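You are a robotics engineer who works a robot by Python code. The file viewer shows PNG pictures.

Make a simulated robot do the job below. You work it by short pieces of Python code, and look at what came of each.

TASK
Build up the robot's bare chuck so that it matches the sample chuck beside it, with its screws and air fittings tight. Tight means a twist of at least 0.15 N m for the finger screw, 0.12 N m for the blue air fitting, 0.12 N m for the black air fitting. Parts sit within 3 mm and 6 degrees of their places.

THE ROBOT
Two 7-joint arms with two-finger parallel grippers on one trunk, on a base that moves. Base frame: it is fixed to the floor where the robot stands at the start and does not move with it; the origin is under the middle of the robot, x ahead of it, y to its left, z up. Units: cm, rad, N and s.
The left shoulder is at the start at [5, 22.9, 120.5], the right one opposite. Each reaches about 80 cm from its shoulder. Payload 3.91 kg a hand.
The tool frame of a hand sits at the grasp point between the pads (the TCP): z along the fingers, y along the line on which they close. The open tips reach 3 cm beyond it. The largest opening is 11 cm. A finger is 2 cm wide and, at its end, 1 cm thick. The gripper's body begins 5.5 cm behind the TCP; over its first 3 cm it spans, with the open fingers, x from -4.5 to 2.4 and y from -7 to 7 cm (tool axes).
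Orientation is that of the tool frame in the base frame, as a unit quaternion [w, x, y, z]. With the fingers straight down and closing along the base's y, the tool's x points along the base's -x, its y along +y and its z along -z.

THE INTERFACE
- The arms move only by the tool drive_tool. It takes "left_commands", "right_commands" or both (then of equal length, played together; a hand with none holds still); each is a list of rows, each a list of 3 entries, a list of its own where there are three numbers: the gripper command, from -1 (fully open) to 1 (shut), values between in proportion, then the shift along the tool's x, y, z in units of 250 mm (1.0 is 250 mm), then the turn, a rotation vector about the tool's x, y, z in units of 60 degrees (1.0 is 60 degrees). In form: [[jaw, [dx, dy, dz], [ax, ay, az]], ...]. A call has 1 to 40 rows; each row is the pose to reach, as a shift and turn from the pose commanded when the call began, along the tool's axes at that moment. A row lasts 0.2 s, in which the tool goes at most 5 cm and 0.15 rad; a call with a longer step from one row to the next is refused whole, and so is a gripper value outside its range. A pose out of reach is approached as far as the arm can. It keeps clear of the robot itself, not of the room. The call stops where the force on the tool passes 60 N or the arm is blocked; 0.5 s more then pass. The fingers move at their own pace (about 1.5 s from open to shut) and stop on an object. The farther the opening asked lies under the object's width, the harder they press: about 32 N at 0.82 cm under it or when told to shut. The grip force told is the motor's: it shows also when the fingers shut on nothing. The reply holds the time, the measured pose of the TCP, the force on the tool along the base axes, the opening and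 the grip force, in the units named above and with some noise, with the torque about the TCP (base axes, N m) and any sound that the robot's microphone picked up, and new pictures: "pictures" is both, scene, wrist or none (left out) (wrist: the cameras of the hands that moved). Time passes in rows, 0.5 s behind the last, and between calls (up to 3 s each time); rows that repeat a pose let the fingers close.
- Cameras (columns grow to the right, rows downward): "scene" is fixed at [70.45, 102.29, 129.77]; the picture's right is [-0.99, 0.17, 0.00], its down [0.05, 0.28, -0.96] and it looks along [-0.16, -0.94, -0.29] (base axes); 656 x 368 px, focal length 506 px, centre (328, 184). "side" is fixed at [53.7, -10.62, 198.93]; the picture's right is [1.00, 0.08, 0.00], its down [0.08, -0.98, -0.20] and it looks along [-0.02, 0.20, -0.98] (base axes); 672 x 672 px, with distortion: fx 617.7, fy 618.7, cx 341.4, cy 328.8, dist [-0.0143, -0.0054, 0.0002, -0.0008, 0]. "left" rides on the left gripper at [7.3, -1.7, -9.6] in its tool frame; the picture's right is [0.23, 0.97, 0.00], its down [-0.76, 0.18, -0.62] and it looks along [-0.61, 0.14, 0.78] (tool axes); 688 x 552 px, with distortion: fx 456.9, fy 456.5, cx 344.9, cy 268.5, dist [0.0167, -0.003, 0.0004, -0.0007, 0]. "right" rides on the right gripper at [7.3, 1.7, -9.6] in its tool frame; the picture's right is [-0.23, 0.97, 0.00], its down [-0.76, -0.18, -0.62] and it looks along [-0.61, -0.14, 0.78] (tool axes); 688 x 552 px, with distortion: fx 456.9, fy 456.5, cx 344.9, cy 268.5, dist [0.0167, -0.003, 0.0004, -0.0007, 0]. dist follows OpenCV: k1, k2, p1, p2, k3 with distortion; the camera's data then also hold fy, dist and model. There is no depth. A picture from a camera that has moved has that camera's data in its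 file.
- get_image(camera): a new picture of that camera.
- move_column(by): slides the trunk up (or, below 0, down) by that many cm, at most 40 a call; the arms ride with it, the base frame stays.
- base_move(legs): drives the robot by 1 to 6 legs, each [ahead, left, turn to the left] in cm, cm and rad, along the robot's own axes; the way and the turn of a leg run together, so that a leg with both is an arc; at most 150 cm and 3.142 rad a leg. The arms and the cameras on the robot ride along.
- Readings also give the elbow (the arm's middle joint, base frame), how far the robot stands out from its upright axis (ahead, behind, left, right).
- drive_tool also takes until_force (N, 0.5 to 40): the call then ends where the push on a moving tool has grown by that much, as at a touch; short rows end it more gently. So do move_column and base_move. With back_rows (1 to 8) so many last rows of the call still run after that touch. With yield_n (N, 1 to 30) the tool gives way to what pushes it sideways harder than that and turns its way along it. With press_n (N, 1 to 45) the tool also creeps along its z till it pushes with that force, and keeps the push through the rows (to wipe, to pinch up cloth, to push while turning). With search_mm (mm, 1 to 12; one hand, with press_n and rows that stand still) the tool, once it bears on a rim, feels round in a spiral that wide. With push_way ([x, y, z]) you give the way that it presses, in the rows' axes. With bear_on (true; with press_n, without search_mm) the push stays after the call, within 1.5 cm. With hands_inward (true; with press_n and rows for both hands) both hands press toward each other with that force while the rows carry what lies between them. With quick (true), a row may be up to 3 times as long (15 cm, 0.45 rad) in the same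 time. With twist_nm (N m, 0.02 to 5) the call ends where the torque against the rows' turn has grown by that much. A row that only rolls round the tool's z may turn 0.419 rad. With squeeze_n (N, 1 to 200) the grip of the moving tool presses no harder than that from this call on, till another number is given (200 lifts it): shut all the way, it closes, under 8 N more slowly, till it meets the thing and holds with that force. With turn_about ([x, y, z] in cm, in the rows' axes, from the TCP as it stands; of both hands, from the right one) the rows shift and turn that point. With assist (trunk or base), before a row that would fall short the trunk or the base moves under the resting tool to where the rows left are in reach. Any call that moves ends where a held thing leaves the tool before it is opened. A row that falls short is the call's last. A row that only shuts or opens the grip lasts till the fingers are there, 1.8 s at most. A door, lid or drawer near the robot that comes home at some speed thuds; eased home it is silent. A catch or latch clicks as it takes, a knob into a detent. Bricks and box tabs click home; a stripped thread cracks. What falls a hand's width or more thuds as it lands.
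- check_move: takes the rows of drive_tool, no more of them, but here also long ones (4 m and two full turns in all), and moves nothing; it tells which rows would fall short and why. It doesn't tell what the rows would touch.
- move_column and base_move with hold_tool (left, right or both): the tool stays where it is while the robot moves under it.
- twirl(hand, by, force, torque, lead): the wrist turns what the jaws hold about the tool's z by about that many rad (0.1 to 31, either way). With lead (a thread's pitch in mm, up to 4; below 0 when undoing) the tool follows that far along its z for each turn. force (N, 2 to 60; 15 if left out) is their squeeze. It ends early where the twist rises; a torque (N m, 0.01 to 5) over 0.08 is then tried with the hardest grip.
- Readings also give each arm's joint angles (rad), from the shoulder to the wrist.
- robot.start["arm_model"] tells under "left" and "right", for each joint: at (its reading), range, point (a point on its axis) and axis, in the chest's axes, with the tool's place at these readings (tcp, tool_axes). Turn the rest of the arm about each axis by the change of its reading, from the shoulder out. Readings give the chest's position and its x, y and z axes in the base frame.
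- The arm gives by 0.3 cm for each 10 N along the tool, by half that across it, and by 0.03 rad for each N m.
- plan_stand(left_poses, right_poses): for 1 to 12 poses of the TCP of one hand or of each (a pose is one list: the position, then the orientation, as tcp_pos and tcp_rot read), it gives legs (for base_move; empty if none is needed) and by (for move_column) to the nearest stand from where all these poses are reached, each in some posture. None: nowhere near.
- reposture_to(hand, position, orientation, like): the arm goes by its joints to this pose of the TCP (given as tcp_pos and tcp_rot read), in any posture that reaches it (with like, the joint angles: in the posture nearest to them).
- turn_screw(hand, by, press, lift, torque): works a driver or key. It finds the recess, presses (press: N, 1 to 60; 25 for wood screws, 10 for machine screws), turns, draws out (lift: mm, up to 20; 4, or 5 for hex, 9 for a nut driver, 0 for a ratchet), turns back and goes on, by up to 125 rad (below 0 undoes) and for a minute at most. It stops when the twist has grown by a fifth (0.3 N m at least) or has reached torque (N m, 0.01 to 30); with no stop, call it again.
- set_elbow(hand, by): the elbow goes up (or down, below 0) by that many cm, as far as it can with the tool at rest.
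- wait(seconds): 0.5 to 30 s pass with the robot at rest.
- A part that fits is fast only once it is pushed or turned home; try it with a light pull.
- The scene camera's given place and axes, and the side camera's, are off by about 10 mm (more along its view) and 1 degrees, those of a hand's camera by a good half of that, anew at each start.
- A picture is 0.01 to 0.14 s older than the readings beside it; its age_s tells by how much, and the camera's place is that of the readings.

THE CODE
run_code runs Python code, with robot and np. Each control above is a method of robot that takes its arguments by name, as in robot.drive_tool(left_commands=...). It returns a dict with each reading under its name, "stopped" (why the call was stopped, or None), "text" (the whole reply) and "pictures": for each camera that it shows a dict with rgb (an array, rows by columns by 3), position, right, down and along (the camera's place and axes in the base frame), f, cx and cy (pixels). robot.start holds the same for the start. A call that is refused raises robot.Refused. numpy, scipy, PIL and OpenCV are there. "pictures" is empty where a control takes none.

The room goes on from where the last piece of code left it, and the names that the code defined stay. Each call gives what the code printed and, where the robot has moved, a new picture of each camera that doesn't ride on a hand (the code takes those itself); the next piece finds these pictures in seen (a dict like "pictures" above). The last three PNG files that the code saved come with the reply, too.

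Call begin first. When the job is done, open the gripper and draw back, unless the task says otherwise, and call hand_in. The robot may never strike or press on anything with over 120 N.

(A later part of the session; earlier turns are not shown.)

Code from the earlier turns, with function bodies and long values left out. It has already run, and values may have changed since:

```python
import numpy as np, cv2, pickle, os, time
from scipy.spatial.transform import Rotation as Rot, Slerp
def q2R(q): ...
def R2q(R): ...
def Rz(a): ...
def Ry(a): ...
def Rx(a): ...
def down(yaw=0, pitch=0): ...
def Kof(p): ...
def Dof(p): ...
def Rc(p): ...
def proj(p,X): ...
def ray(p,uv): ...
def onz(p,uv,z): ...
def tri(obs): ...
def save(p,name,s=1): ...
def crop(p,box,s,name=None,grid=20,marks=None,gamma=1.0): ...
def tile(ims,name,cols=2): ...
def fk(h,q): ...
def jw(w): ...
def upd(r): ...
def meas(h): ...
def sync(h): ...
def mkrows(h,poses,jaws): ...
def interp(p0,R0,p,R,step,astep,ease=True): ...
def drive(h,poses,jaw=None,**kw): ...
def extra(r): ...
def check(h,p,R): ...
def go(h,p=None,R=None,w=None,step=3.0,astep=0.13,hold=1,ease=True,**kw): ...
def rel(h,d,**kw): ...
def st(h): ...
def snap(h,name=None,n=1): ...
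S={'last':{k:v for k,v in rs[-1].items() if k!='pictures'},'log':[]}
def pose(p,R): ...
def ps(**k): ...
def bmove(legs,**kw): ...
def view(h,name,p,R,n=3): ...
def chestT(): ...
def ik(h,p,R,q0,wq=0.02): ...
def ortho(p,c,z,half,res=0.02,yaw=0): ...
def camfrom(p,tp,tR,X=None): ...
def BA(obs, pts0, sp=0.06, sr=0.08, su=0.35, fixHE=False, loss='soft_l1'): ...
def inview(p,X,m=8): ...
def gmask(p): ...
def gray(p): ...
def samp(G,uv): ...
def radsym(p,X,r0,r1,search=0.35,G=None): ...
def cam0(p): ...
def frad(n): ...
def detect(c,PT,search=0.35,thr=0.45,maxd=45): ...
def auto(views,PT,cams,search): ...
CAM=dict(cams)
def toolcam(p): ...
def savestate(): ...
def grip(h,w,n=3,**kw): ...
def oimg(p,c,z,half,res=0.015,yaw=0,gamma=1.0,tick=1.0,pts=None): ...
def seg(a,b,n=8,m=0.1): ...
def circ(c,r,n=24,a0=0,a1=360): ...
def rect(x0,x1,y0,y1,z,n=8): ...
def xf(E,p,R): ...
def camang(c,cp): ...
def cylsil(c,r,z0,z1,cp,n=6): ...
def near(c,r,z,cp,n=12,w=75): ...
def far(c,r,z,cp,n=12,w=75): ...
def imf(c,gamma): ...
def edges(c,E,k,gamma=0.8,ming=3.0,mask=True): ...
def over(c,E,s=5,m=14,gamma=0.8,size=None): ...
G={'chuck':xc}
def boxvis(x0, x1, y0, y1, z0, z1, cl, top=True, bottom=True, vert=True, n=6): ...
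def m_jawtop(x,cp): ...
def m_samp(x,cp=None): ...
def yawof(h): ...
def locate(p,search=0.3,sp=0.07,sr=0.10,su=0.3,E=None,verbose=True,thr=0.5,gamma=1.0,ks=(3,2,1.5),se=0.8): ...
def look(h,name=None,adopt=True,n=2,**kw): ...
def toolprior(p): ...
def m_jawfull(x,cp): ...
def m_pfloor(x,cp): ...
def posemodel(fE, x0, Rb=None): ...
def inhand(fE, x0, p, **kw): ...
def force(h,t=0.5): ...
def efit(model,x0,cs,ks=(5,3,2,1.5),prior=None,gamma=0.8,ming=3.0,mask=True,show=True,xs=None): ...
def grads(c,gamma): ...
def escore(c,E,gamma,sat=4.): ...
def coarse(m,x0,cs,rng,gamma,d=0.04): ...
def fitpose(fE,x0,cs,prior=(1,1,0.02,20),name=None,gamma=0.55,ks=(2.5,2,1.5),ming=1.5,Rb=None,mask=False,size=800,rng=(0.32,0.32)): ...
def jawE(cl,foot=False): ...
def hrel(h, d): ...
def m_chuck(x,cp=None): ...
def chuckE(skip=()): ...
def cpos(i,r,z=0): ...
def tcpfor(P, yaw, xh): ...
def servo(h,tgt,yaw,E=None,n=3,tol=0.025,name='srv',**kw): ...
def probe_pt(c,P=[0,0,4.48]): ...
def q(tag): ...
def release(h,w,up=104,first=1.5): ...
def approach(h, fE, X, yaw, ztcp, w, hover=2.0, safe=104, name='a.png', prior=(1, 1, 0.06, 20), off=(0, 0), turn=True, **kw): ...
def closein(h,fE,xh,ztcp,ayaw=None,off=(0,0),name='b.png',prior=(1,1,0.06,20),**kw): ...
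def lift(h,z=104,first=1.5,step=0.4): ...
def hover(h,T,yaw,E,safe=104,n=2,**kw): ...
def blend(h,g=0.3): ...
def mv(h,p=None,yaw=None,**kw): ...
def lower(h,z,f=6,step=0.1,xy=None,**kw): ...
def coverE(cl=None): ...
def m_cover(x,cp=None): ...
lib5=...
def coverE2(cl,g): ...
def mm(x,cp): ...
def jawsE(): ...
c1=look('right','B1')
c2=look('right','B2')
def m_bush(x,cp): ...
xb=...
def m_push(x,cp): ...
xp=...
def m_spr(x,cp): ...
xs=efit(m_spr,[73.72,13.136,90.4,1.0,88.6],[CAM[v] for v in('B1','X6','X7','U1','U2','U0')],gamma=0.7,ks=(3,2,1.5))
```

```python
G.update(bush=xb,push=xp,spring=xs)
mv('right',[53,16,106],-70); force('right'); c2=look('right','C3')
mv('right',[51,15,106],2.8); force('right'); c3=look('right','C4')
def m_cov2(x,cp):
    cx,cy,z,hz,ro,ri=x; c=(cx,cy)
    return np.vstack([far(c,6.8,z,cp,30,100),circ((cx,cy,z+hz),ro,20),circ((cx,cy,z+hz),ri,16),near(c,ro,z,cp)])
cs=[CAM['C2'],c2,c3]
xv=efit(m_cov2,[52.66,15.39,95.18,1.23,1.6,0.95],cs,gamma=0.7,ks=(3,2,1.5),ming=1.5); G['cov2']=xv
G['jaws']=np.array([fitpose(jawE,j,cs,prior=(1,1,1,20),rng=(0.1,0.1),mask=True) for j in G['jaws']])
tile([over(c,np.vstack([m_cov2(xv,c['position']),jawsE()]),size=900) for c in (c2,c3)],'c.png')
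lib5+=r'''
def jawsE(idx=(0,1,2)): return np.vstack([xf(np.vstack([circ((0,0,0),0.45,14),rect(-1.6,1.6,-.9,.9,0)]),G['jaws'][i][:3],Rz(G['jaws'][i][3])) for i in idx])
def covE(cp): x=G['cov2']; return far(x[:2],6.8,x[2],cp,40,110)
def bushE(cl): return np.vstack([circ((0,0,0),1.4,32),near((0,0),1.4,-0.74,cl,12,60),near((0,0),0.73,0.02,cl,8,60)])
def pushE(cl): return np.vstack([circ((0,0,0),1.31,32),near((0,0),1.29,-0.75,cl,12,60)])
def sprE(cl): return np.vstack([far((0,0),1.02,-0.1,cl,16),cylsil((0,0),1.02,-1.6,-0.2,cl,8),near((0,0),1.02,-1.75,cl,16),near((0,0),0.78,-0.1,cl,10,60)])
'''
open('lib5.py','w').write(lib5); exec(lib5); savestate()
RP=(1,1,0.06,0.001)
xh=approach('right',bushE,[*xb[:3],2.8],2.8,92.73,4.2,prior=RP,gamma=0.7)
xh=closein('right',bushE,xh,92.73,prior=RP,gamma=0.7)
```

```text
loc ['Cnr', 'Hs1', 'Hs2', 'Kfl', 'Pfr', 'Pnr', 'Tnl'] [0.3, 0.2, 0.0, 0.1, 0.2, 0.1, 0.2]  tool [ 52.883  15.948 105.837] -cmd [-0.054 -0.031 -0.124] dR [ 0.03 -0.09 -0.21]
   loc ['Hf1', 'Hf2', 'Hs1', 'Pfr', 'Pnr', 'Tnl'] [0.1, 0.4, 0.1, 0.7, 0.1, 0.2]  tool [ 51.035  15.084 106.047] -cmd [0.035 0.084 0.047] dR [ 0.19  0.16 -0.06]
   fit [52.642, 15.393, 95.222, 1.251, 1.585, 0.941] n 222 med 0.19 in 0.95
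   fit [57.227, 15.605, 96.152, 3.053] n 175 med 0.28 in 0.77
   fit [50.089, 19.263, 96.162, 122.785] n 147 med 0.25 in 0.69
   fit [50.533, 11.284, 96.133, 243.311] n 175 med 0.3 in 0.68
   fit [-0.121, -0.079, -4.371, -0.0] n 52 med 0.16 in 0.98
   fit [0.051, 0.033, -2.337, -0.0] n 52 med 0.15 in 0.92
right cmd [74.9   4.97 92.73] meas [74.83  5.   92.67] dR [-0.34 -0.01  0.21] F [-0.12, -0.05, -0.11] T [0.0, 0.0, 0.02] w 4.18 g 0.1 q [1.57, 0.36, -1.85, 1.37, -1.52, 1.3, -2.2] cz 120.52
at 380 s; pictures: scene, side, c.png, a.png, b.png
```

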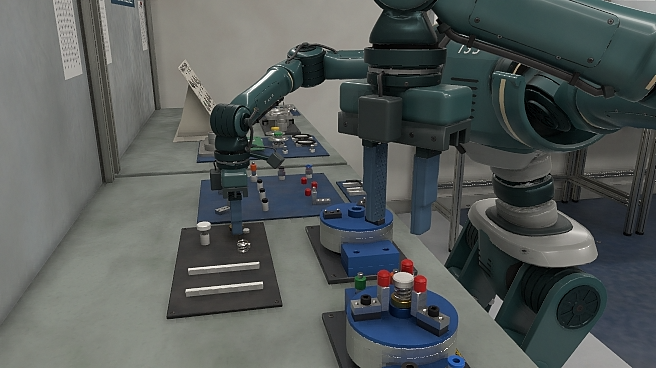

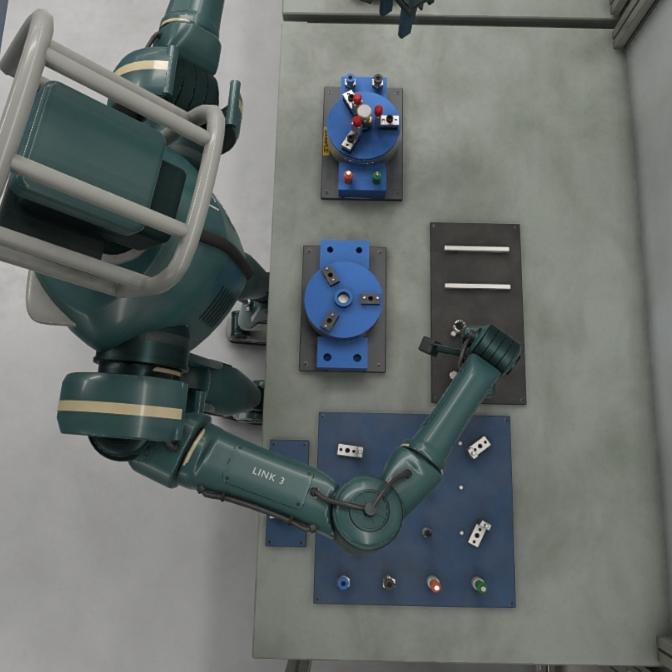

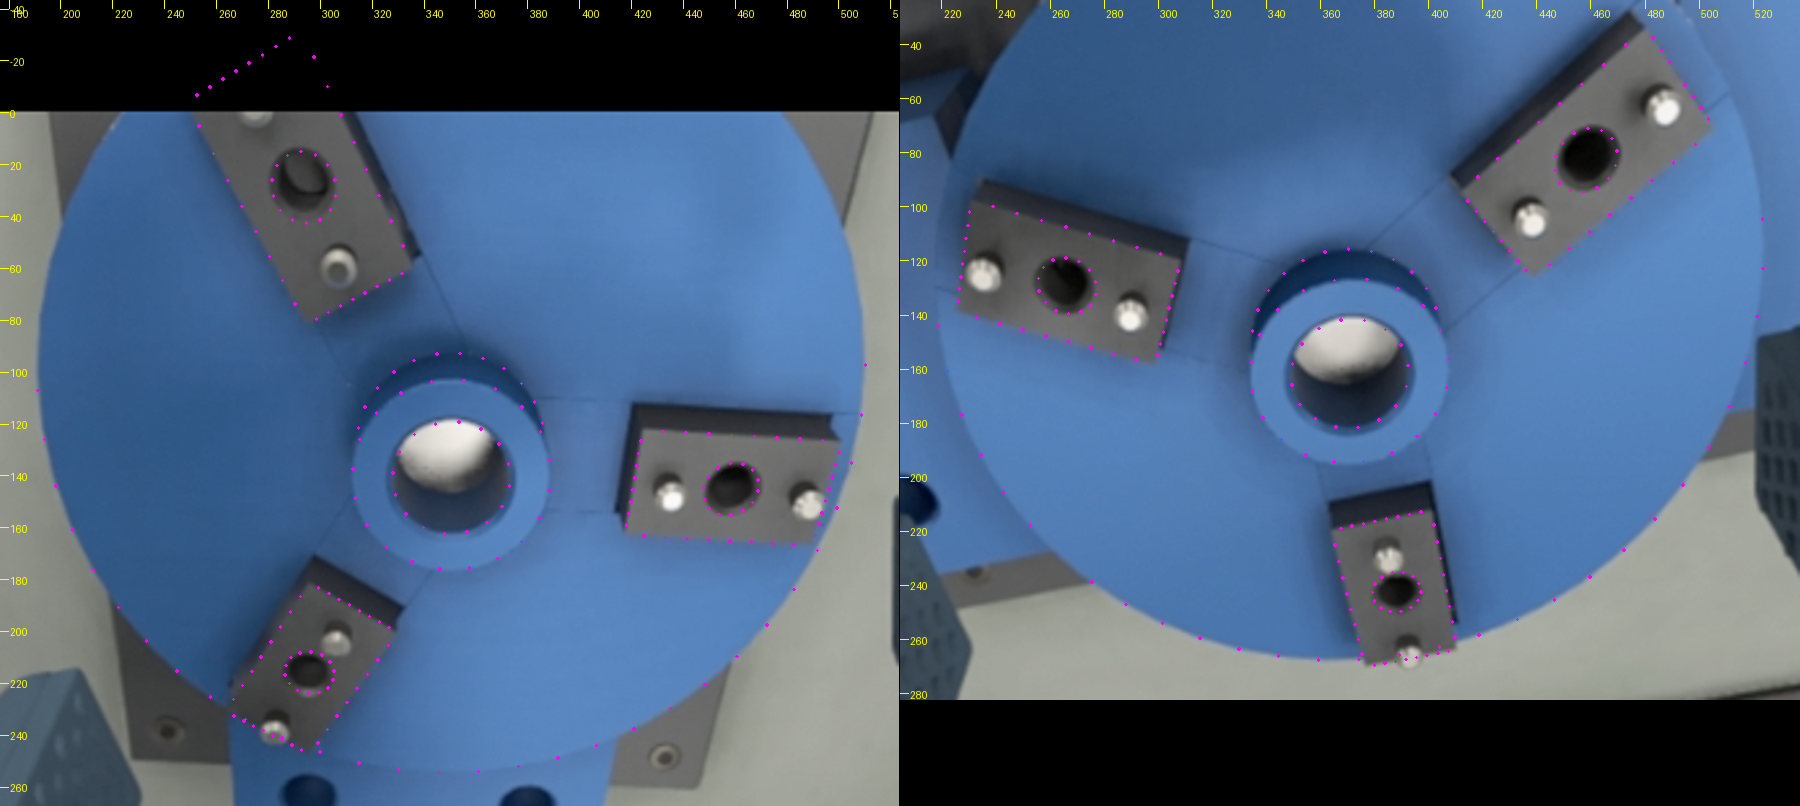

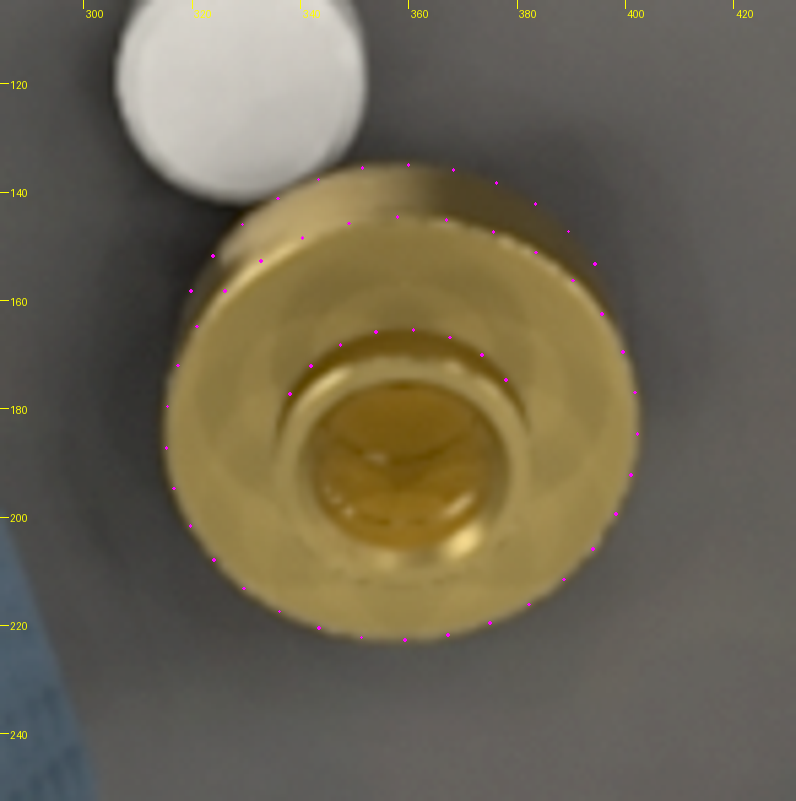

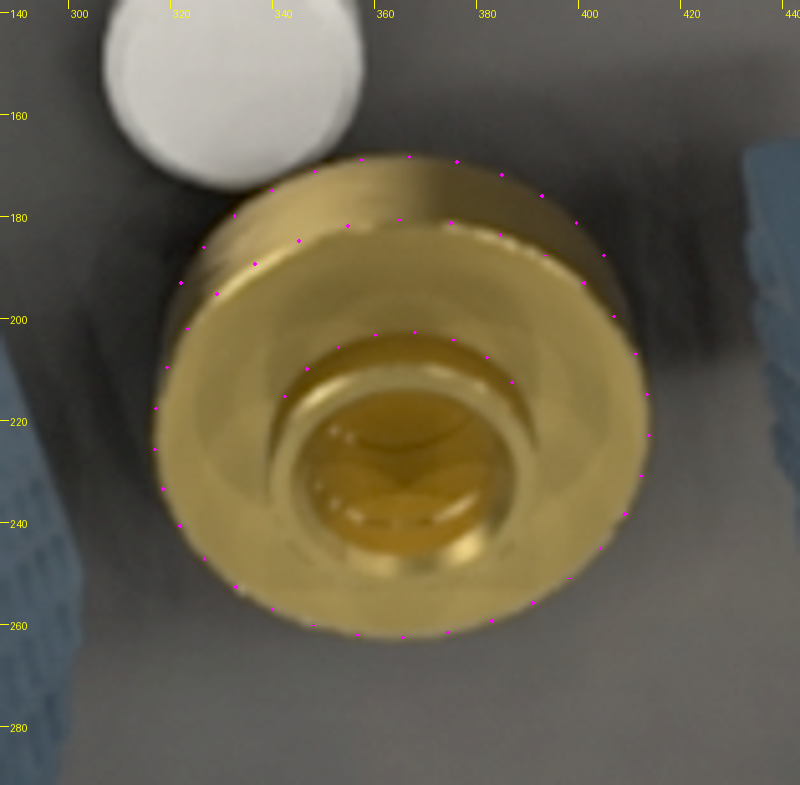

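```python
grip('right',0,4); lift('right',105); force('right'); st('right'); p=snap('right','h',2); xh=inhand(bushE,[0.05,0,xh[2],0],p,prior=(1,1,0.05,0.001),rng=(0.16,0.16),name='b.png',gamma=0.7,size=600)
yaw=2.8; T=tcpfor([*G['cov2'][:2],0],yaw,[xh[0],xh[1],0]); T[2]=96.47-xh[2]+1.76+0.4
EE=lambda cp: np.vstack([jawsE((1,2)),covE(cp)])
c=hover('right',T,yaw,EE,safe=105,gamma=0.7,ks=(2,1.5))
r=lower('right',96.47+0.74-xh[2]-0.2,f=6,xy=T[:2]); print('expected',96.47+0.74-xh[2])
c=look('right','srv',E=EE,adopt=False,gamma=0.7,ks=(2,1.5)); crop(c,(200,60,560,400),2.6,'a.png',gamma=0.7)
```

```text
right cmd [ 74.9    4.96 105.  ] meas [ 74.88   4.9  104.98] dR [ 0.12 -0.08  0.14] F [-0.17, -0.05, -0.39] T [0.01, 0.04, -0.02] w 2.66 g 31.9 q [1.76, 0.4, -1.75, 1.41, -1.39, 1.49, -2.2] cz 120.85
   fit [0.057, 0.013, -2.37, -0.0] n 52 med 0.19 in 0.83
   loc ['Cnl', 'Hf2', 'Hs1', 'Hs2'] [0.1, 0.5, 0.1, 0.2] edges 105 med 0.25 tool [ 52.653  15.411 101.074] -cmd [0.063 0.015 0.05 ] dR [0.08 0.12 0.15]
   loc ['Cnl', 'Hf2', 'Hs1', 'Hs2'] [0.1, 0.5, 0.0, 0.2] edges 98 med 0.18 tool [ 52.63   15.411 101.167] -cmd [ 0.045  0.034 -0.033] dR [ 0.04 -0.26 -0.25]
  STOP: stopped in row 18 (right hand): the force on the tool changed by as much as was asked; the commanded pose now lies on the row's line, as far along as the tool got
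   lower: meas [52.39 15.34 99.75] F [0.1, -0.5, 0.1] [-0.17 -0.01 -0.16] T [0.05, 0.0, 0.01] w 2.66
expected 99.57996869834977
   loc ['Hf2', 'Hs1', 'Hs2', 'Pnr'] [0.4, 0.1, 0.2, 0.6] edges 94 med 0.29 tool [52.499 15.366 99.698] -cmd [-0.086 -0.011 -0.052] dR [ 0.04 -0.09 -0.  ]
at 397 s; pictures: scene, side, b.png, a.png
```

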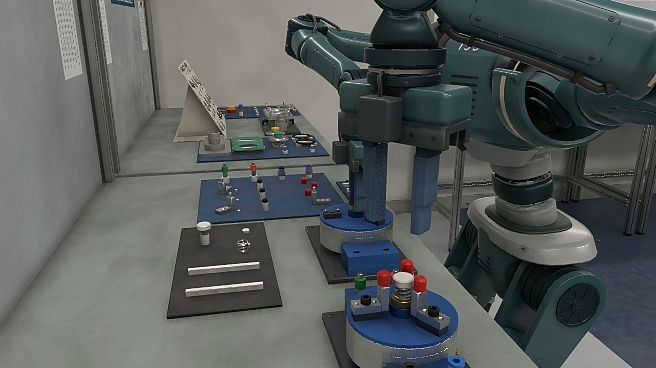

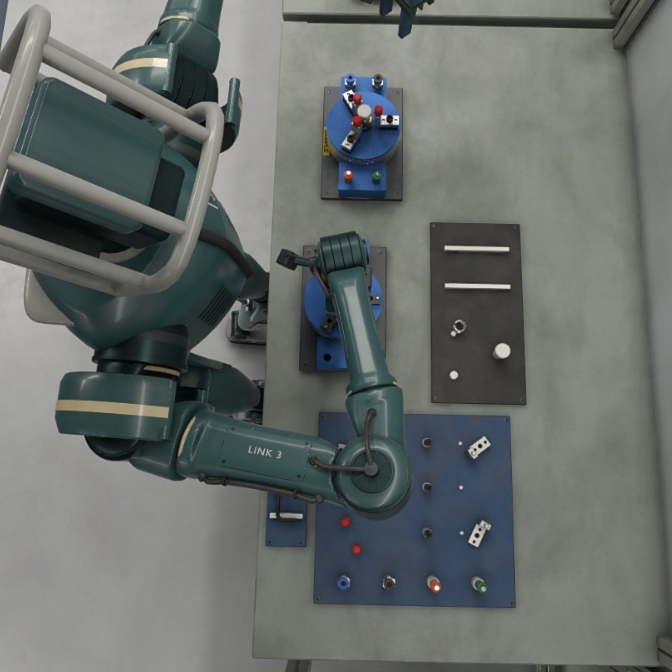

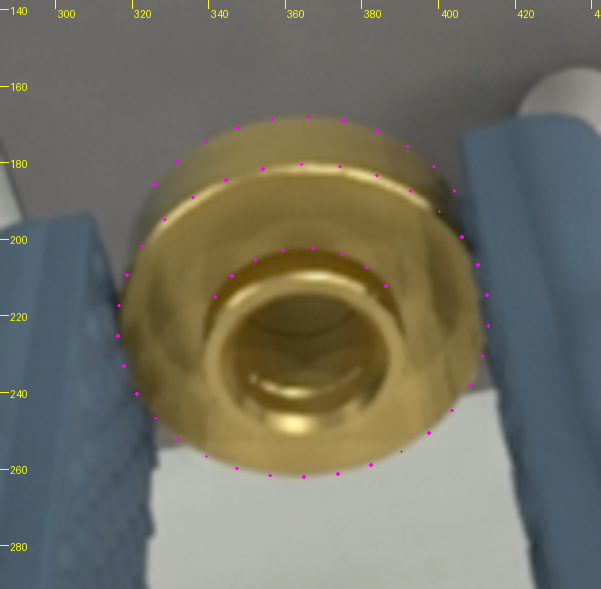

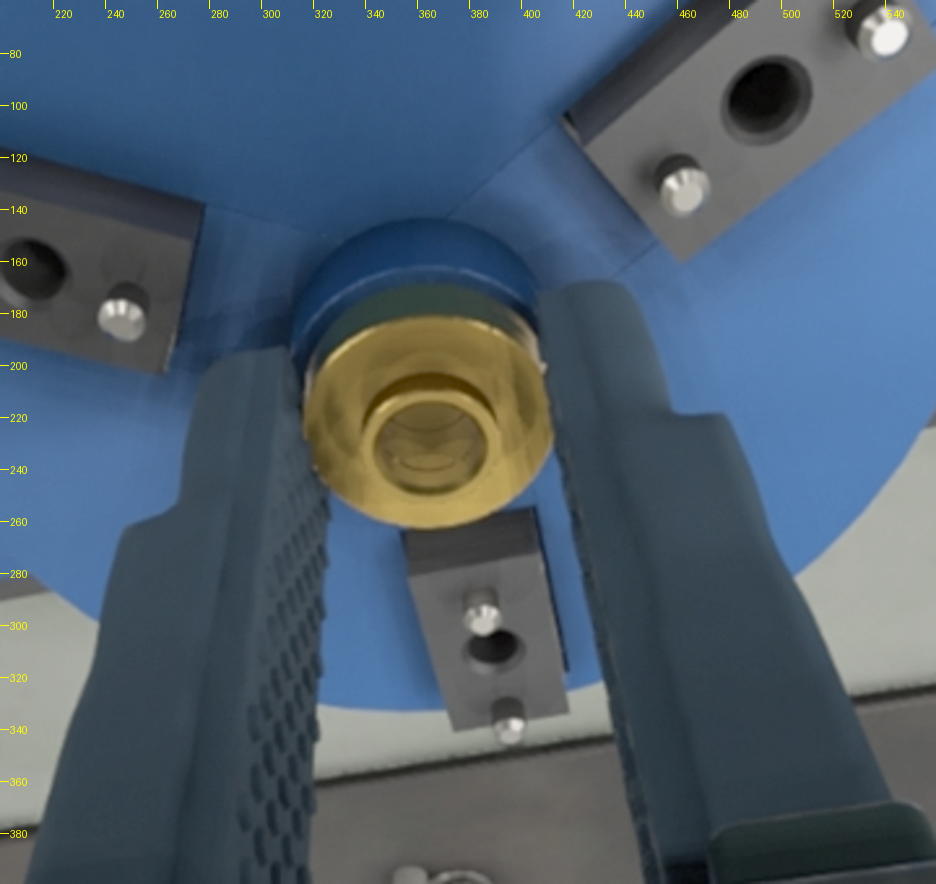

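```python
lib5+=r'''
def press(h,dz,n=3):
    # plain rows down by dz, hold, report; the arm gives 0.3 cm per 10 N
    p=S[h]['p'].copy(); R=S[h]['R']; k=max(2,int(abs(dz)/0.07))
    r=drive(h,[(p+[0,0,-dz*(i+1)/k],R) for i in range(k)]+[(p+[0,0,-dz],R)]*n)
    e=' / '.join(x for x in extra(r).split(' / ') if 'joints allow' not in x)
    print('   press: cmd z %.2f meas'%S[h]['p'][2],meas(h)[0],'F',r.get(h+'_mean force'),'w',r[h+'_grip_width'],e); return r
'''
open('lib5.py','w').write(lib5); exec(lib5)
S['right']['p']=c['tool'][0].copy()
press('right',0.2); press('right',0.2); c=look('right','srv',E=EE,adopt=False,gamma=0.7,ks=(2,1.5)); press('right',-0.3)
release('right',3.4,up=105); force('right'); c=look('right','D1',E=lambda cp: np.vstack([jawsE(),covE(cp)]),gamma=0.7,ks=(2,1.5))
mv('right',[53,16,105],-80); force('right'); c2=look('right','D2',E=lambda cp: np.vstack([jawsE(),covE(cp)]),gamma=0.7,ks=(2,1.5))
G['bushA']=fitpose(bushE,[52.63,15.39,97.2,0],[c,c2],prior=(1,1,1,0.001),gamma=0.7,name='a.png',rng=(0.1,0.1),size=600)
```

```text
press: cmd z 99.50 meas [52.39 15.34 99.75] F [0.12, -0.92, 5.52] w 2.66 
   press: cmd z 99.30 meas [52.39 15.34 99.74] F [0.23, -1.46, 10.24] w 2.66 
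   loc ['Hf2', 'Hs1', 'Hs2', 'Pnr'] [0.5, 0.1, 0.2, 0.5] edges 95 med 0.34 tool [52.496 15.365 99.694] -cmd [-0.004 -0.001  0.396] dR [ 0.1  -0.16 -0.04]
   press: cmd z 99.60 meas [52.38 15.29 99.74] F [0.03, 0.49, 2.52] w 2.66 
   loc ['Cnl', 'Hf2', 'Hs1', 'Hs2', 'Pfl', 'Pfr'] [0.1, 0.0, 0.2, 0.3, 0.1, 0.1] edges 150 med 0.28 tool [ 52.503  15.41  104.911] -cmd [ 0.004  0.044 -0.089] dR [ 0.15  0.11 -0.03]
   loc ['Cnr', 'Hs1', 'Hs2', 'Tnl'] [0.1, 0.3, 0.1, 0.2] edges 118 med 0.32 tool [ 52.928  15.918 105.055] -cmd [-0.072 -0.082  0.055] dR [-0.28 -0.09  0.16]
   fit [52.563, 15.335, 97.323, -0.0] n 102 med 0.19 in 0.97
at 408 s; pictures: scene, side, a.png
```

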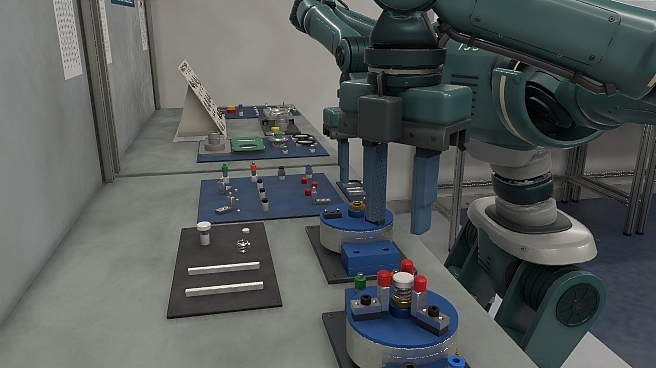

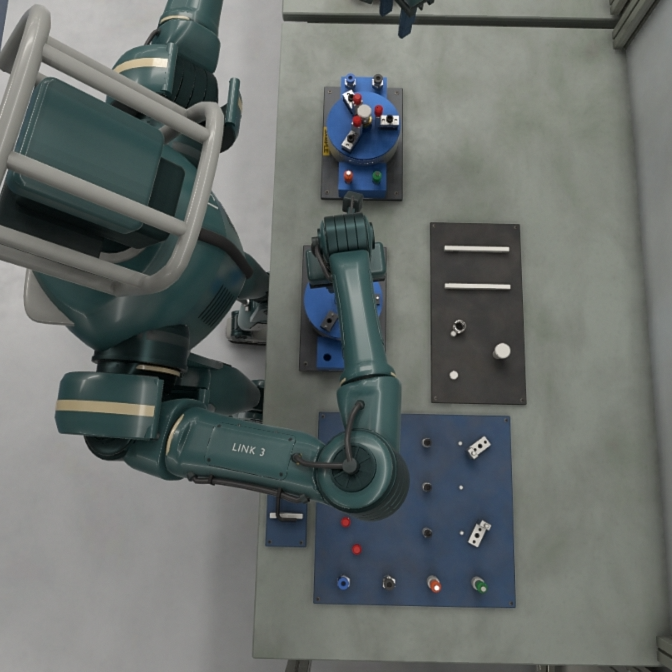

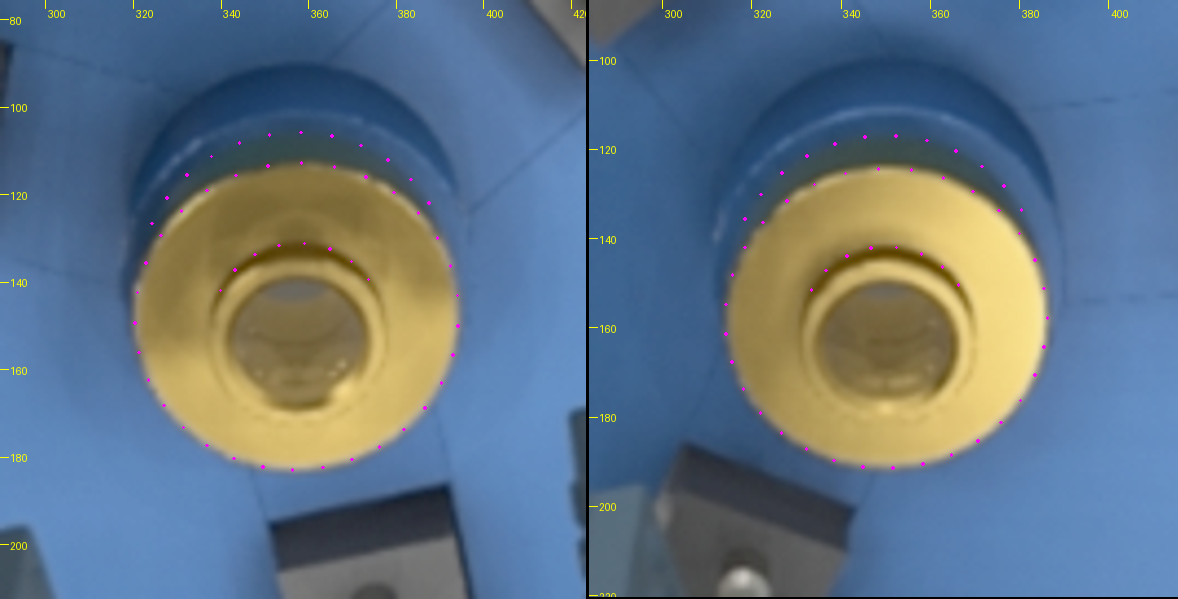

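```python
savestate()
xh=approach('right',sprE,[*xs[:3],30],30,92.55,3.4,prior=RP,gamma=0.7)
xh=closein('right',sprE,xh,92.55,prior=RP,gamma=0.7)
```

```text
fit [0.052, 0.031, -4.142, -0.0] n 53 med 0.38 in 0.72
   fit [-0.174, -0.005, -2.207, -0.0] n 55 med 0.64 in 0.58
right cmd [73.81 13.23 92.55] meas [74.   13.33 92.55] dR [-0.06  0.22 -0.07] F [0.18, 0.13, 0.07] T [-0.02, 0.01, 0.01] w 3.46 g 0.0 q [1.53, 0.15, -1.82, 1.24, -1.52, 1.32, -2.57] cz 120.73
at 419 s; pictures: scene, side, a.png, b.png
```

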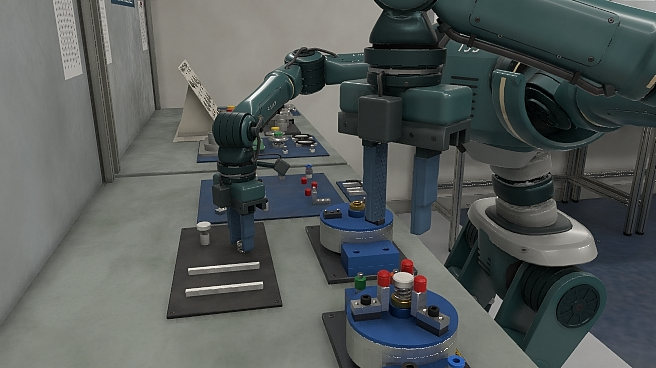

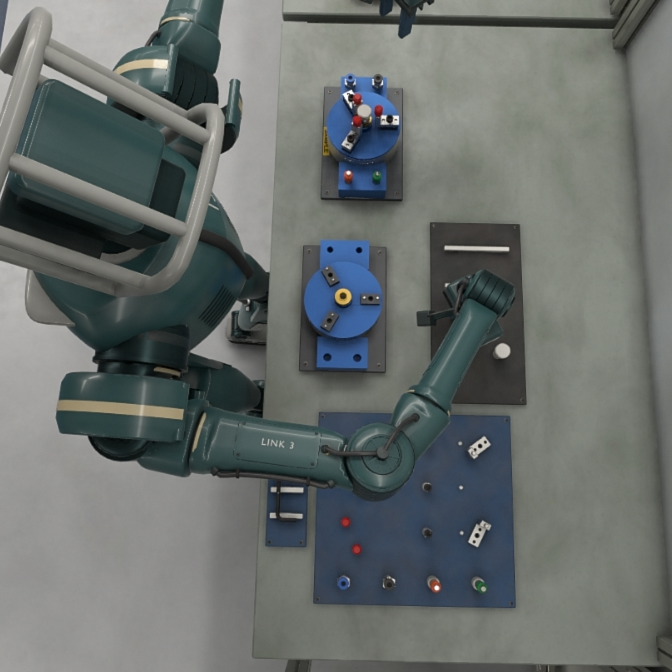

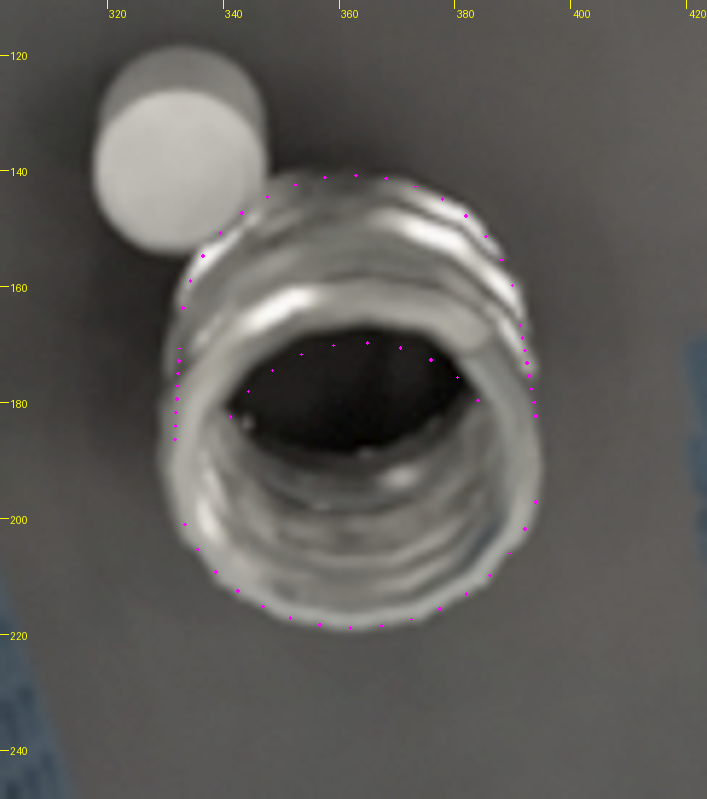

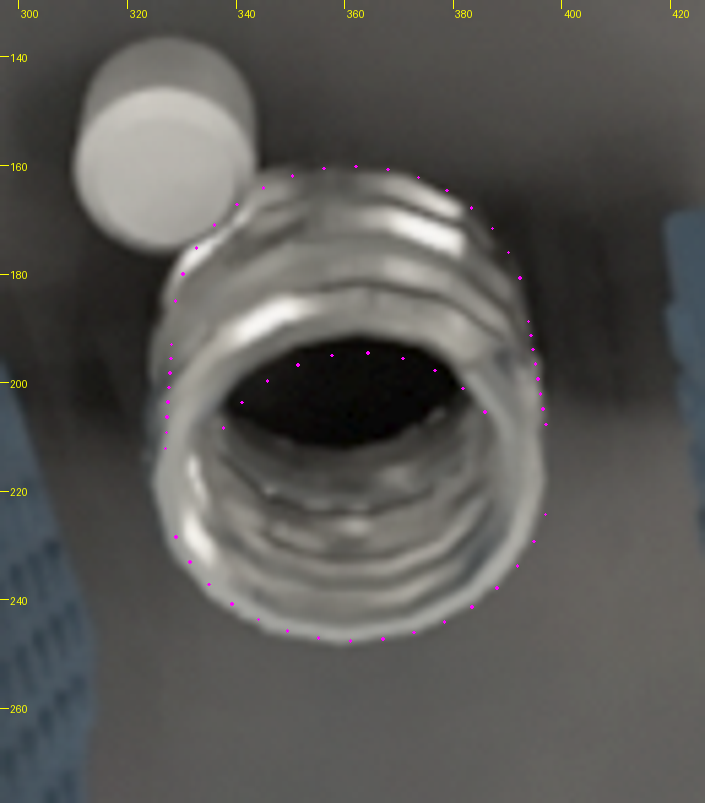

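```python
lib5+=r'''
def sprE(cl): return np.vstack([far((0,0),1.05,-0.13,cl,16),cylsil((0,0),1.06,-1.6,-0.2,cl,8),near((0,0),1.04,-1.72,cl,16),near((0,0),0.86,-0.1,cl,10,60)])
def asmE(cp): return np.vstack([jawsE(),covE(cp)])
'''
open('lib5.py','w').write(lib5); exec(lib5)
mv('right',hrel('right',[xh[0],xh[1]-0.03,0]),step=0.2)
grip('right',0,5,squeeze_n=12); st('right'); lift('right',105); force('right'); st('right')
p=snap('right','h',2); xh=inhand(sprE,[0,0,-2.19,0],p,prior=(1,1,0.04,0.001),rng=(0.2,0.12),name='b.png',gamma=0.7,size=600)
yaw=2.8; T=tcpfor([*G['bushA'][:2],0],yaw,[xh[0],xh[1],0]); zs=97.32+1.82-xh[2]; T[2]=zs+0.3+0.5
c=hover('right',T,yaw,EE,safe=105,gamma=0.7,ks=(2,1.5)); crop(c,(250,100,480,300),4,'a.png',gamma=0.7)
```

```text
right cmd [73.68 13.11 92.55] meas [73.71 13.24 92.62] dR [ 0.47  0.01 -0.07] F [-0.12, 0.14, 0.05] T [0.02, 0.0, -0.02] w 2.02 g 9.6 q [1.53, 0.16, -1.82, 1.25, -1.52, 1.31, -2.57] cz 120.73
right cmd [ 73.72  13.12 105.01] meas [ 73.8   13.15 105.02] dR [ 0.1  -0.06 -0.14] F [0.29, -0.01, 0.2] T [0.01, 0.0, 0.02] w 2.02 g 9.4 q [1.72, 0.19, -1.7, 1.3, -1.4, 1.52, -2.57] cz 120.73
   fit [-0.032, -0.004, -2.219, 0.0] n 57 med 0.49 in 0.65
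   loc ['Cnl', 'Hf2', 'Hs1', 'Hs2', 'Pfl', 'Pfr'] [0.0, 0.4, 0.0, 0.3, 1.8, 1.7] edges 102 med 0.33 tool [ 52.726  15.437 102.168] -cmd [0.132 0.096 0.009] dR [ 0.24 -0.2  -0.01]
   loc ['Cnl', 'Hf2', 'Hs1', 'Hs2', 'Pfr'] [0.1, 0.2, 0.1, 0.1, 1.8] edges 104 med 0.34 tool [ 52.526  15.287 102.167] -cmd [-0.068 -0.054  0.008] dR [-0.12  0.38 -0.01]
at 433 s; pictures: scene, side, b.png, a.png
```

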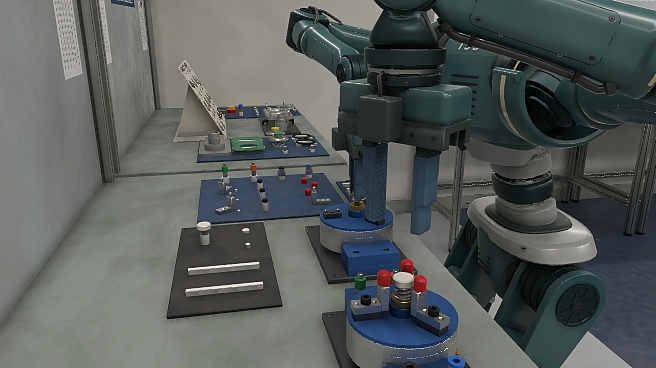

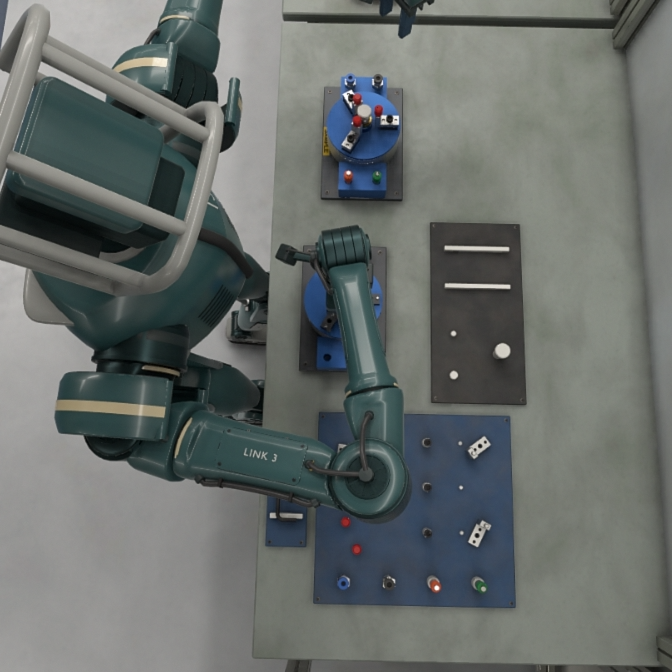

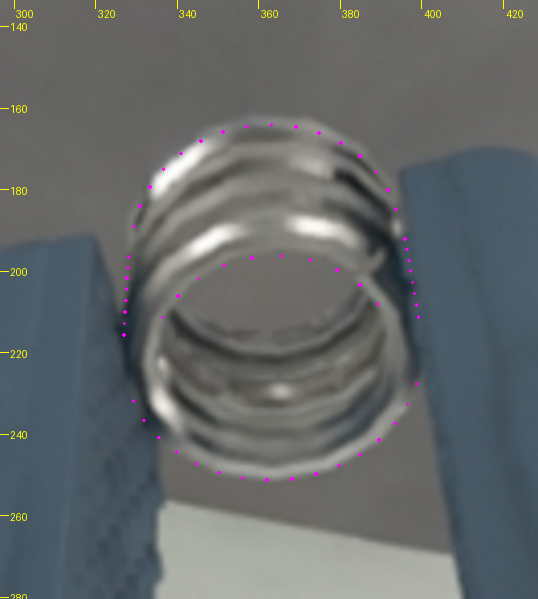

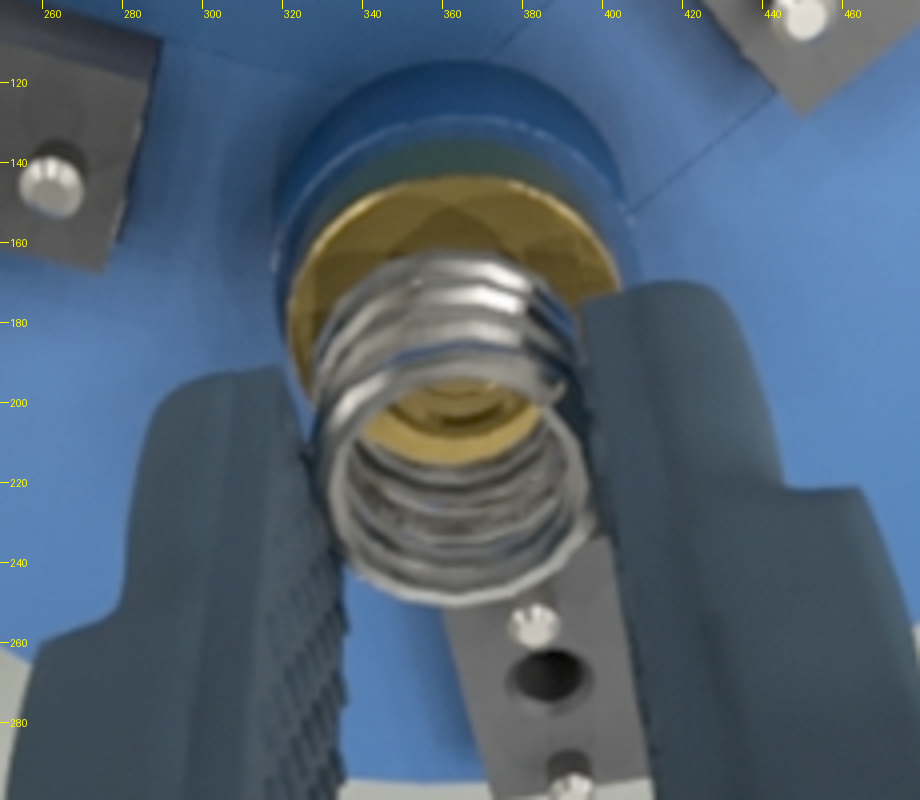

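```python
lib5+=r'''
def look(h,name=None,adopt=True,n=2,**kw):
    p=snap(h,name,n); c=locate(p,**kw)
    if name: CAM[name]=c
    if adopt:
        tp,tR=c['tool']; d=Rot.from_matrix(tR@S[h]['R'].T).as_rotvec()
        Rn=Rot.from_rotvec(d*[0.4,0.4,0.6]).as_matrix()@S[h]['R']
        S[h]['p']=tp+(tR-Rn)@np.array([0,0,4.0]); S[h]['R']=Rn
    return c
'''
open('lib5.py','w').write(lib5); exec(lib5)
r=lower('right',zs-0.15,f=3,xy=T[:2],step=0.07); print('expected',zs)
c=look('right','srv',E=EE,adopt=False,gamma=0.7,ks=(2,1.5)); crop(c,(250,100,480,300),4,'a.png',gamma=0.7)
```

```text
STOP: stopped in row 10 (right hand): the force on the tool changed by as much as was asked; the commanded pose now lies on the row's line, as far along as the tool got
   lower: meas [ 52.5   15.16 101.62] F [-0.2, 0.1, -0.2] [ 0.12  0.52 -0.12] T [0.02, -0.04, 0.01] w 2.02
expected 101.35879892279624
   loc ['Cnl', 'Hf2', 'Hs1', 'Hs2', 'Pfr'] [0.0, 0.5, 0.2, 0.2, 2.2] edges 99 med 0.26 tool [ 52.561  15.221 101.712] -cmd [-0.033 -0.119  0.132] dR [ 0.09 -0.06  0.02]
at 436 s; pictures: scene, side, a.png
```

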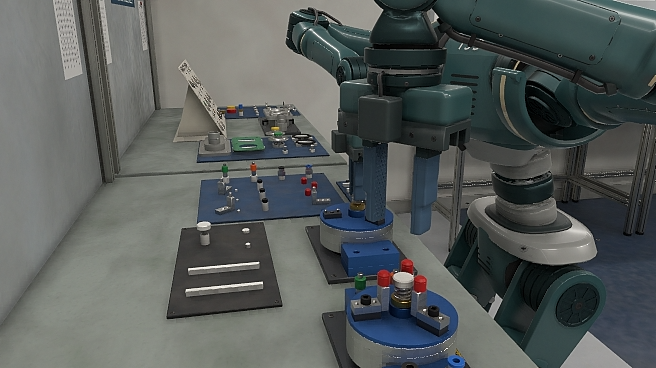

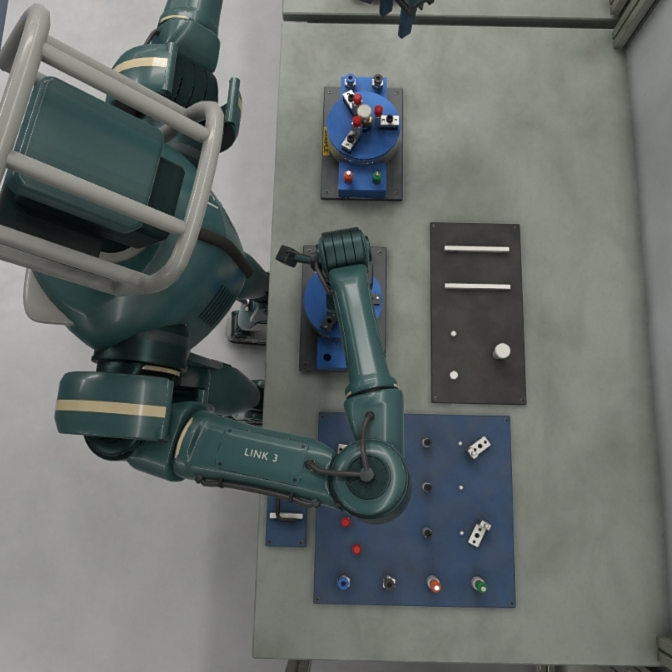

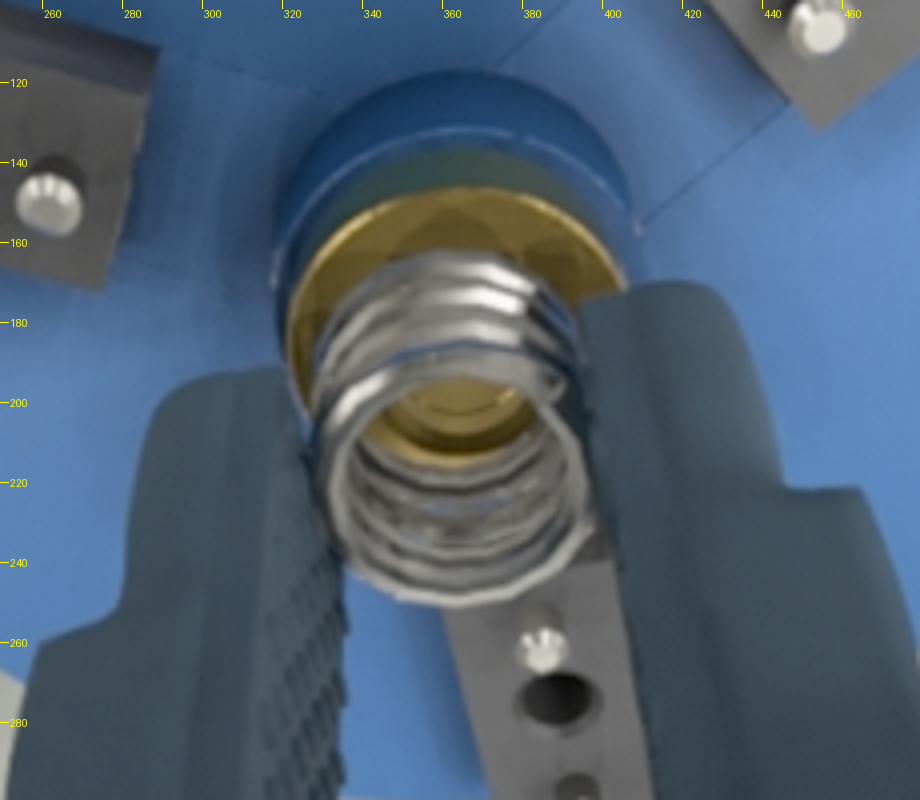

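```python
lib5+=r'''
def align(h,T,yaw,E,tol=0.04,n=6,pt=4.0,**kw):
    kw=dict(dict(gamma=0.7,ks=(2,1.5)),**kw); T=np.array(T,float)
    for i in range(n):
        c=look(h,'srv',E=E,verbose=False,**kw); tp,tR=c['tool']
        e=T+[0,0,-pt]-(tp+tR@[0,0,pt]); ea=np.degrees(Rot.from_matrix(tR@down(yaw).T).as_rotvec())
        print('   align',e.round(3),ea.round(2),c['nmarks'])
        if (np.hypot(*e[:2])<tol and abs(ea[2])<0.4 and abs(e[2])<0.15) or i==n-1: break
        g=1.0 if i==0 else 0.8
        if np.hypot(*e[:2])<0.2: S[h]['p'][:2]+=(1-g)*e[:2]
        R=down(yaw); drive(h,[(T+[0,0,0.16],R),(T+[0,0,0.08],R),(T,R),(T,R)]); force(h)
    return c,e
'''
open('lib5.py','w').write(lib5); exec(lib5)
def bushNear(cl): return np.vstack([near((0,0),1.4,0,cl,20,70),near((0,0),1.4,-0.76,cl,12,60)])
x=fitpose(bushNear,G['bushA'],[c],prior=(1,1,0.005,0.001),gamma=0.7,rng=None,mask=True); T[:2]+=x[:2]-G['bushA'][:2]; print(T)
S['right']['p']=c['tool'][0].copy(); T[2]=101.95
mv('right',T,yaw,step=0.15); force('right')
c,e=align('right',T,yaw,EE)
r=lower('right',zs-0.15,f=3,step=0.07); print('expected',zs)
c=look('right','srv',E=EE,adopt=False,gamma=0.7,ks=(2,1.5)); crop(c,(250,100,480,300),4,'a.png',gamma=0.7)
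```

```text
fit [52.513, 15.303, 97.323, 0.0] n 30 med 0.35 in 0.87
[ 52.544  15.309 102.159]
   align [-0.042 -0.015 -0.008] [-0.1  -0.27  0.05] 5
   align [ 0.063 -0.033 -0.018] [-0.1  -0.3   0.06] 5
   align [ 0.008 -0.015  0.004] [-0.07  0.14  0.06] 6
  STOP: stopped in row 11 (right hand): the force on the tool changed by as much as was asked; the commanded pose now lies on the row's line, as far along as the tool got
   lower: meas [ 52.52  15.27 101.33] F [0.9, -0.4, 1.1] [ 0.3  -0.25  0.81] T [-0.02, 0.0, 0.0] w 2.02
expected 101.35879892279624
   loc ['Cnl', 'Hf2', 'Hs1', 'Hs2'] [0.1, 0.4, 0.2, 0.1] edges 98 med 0.28 tool [ 52.554  15.343 101.356] -cmd [0.014 0.017 0.026] dR [0.01 0.14 0.05]
at 444 s; pictures: scene, side, a.png
```

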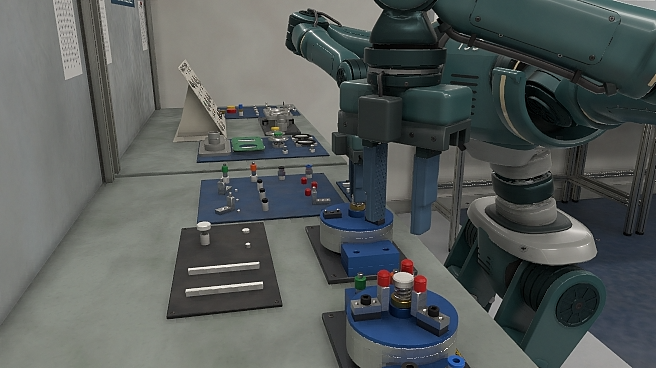

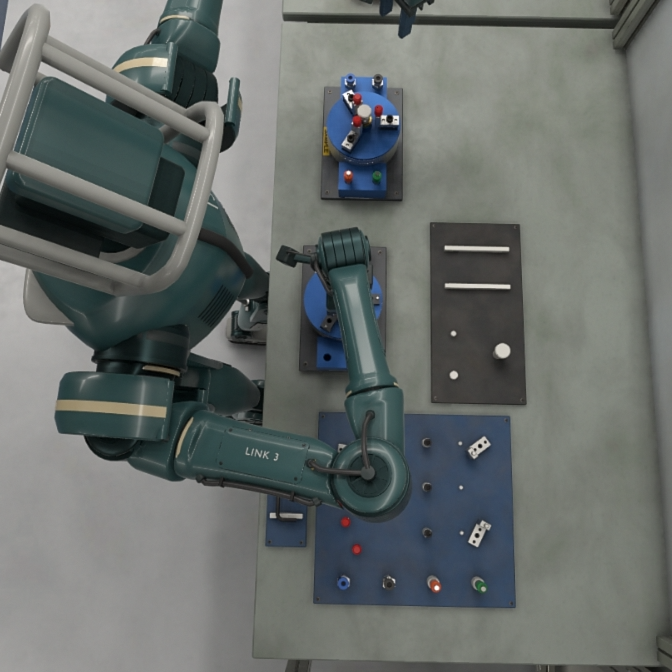

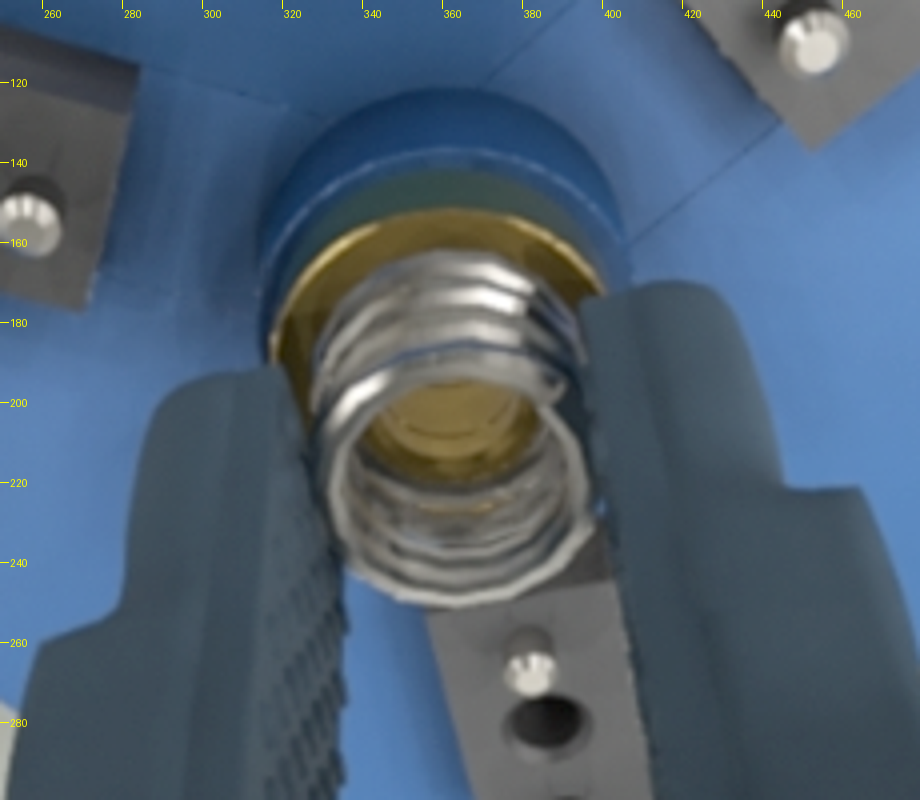

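```python
release('right',3.0,up=106); force('right'); c=look('right','D3',E=asmE,gamma=0.7,ks=(2,1.5))
x1=fitpose(bushNear,G['bushA'],[c],prior=(1,1,0.005,0.001),gamma=0.7,rng=None); x2=fitpose(sprE,[*x1[:2],99.14,0],[c],prior=(1,1,0.01,0.001),gamma=0.7,rng=(0.12,0.12),name='c.png',size=500)
xh=approach('right',pushE,[*xp[:3],0],0,94.52,4.2,prior=RP,gamma=0.9,safe=106,size=600)
xh=closein('right',pushE,xh,94.52,prior=RP,gamma=0.9,size=600)
```

```text
loc ['Cnl', 'Hf2', 'Hs1', 'Hs2', 'Pfl', 'Pfr'] [0.3, 0.0, 0.4, 0.1, 0.3, 0.2] edges 156 med 0.23 tool [ 52.563  15.311 105.957] -cmd [ 0.022 -0.015 -0.043] dR [-0.02  0.16  0.03]
   fit [52.499, 15.307, 97.323, 0.0] n 31 med 0.39 in 0.84
   fit [52.469, 15.352, 99.141, 0.0] n 56 med 0.48 in 0.79
   fit [-0.054, 0.067, -4.049, -0.0] n 43 med 0.28 in 0.93
   fit [0.031, -0.064, -2.029, -0.0] n 44 med 0.14 in 0.98
right cmd [80.98  8.84 94.52] meas [80.99  8.79 94.52] dR [ 0.34 -0.23 -0.32] F [0.01, -0.07, 0.17] T [-0.01, -0.03, 0.02] w 4.2 g 0.0 q [1.52, 0.13, -1.77, 0.92, -1.49, 1.37, -2.34] cz 121.22
at 457 s; pictures: scene, side, c.png, a.png, b.png
```

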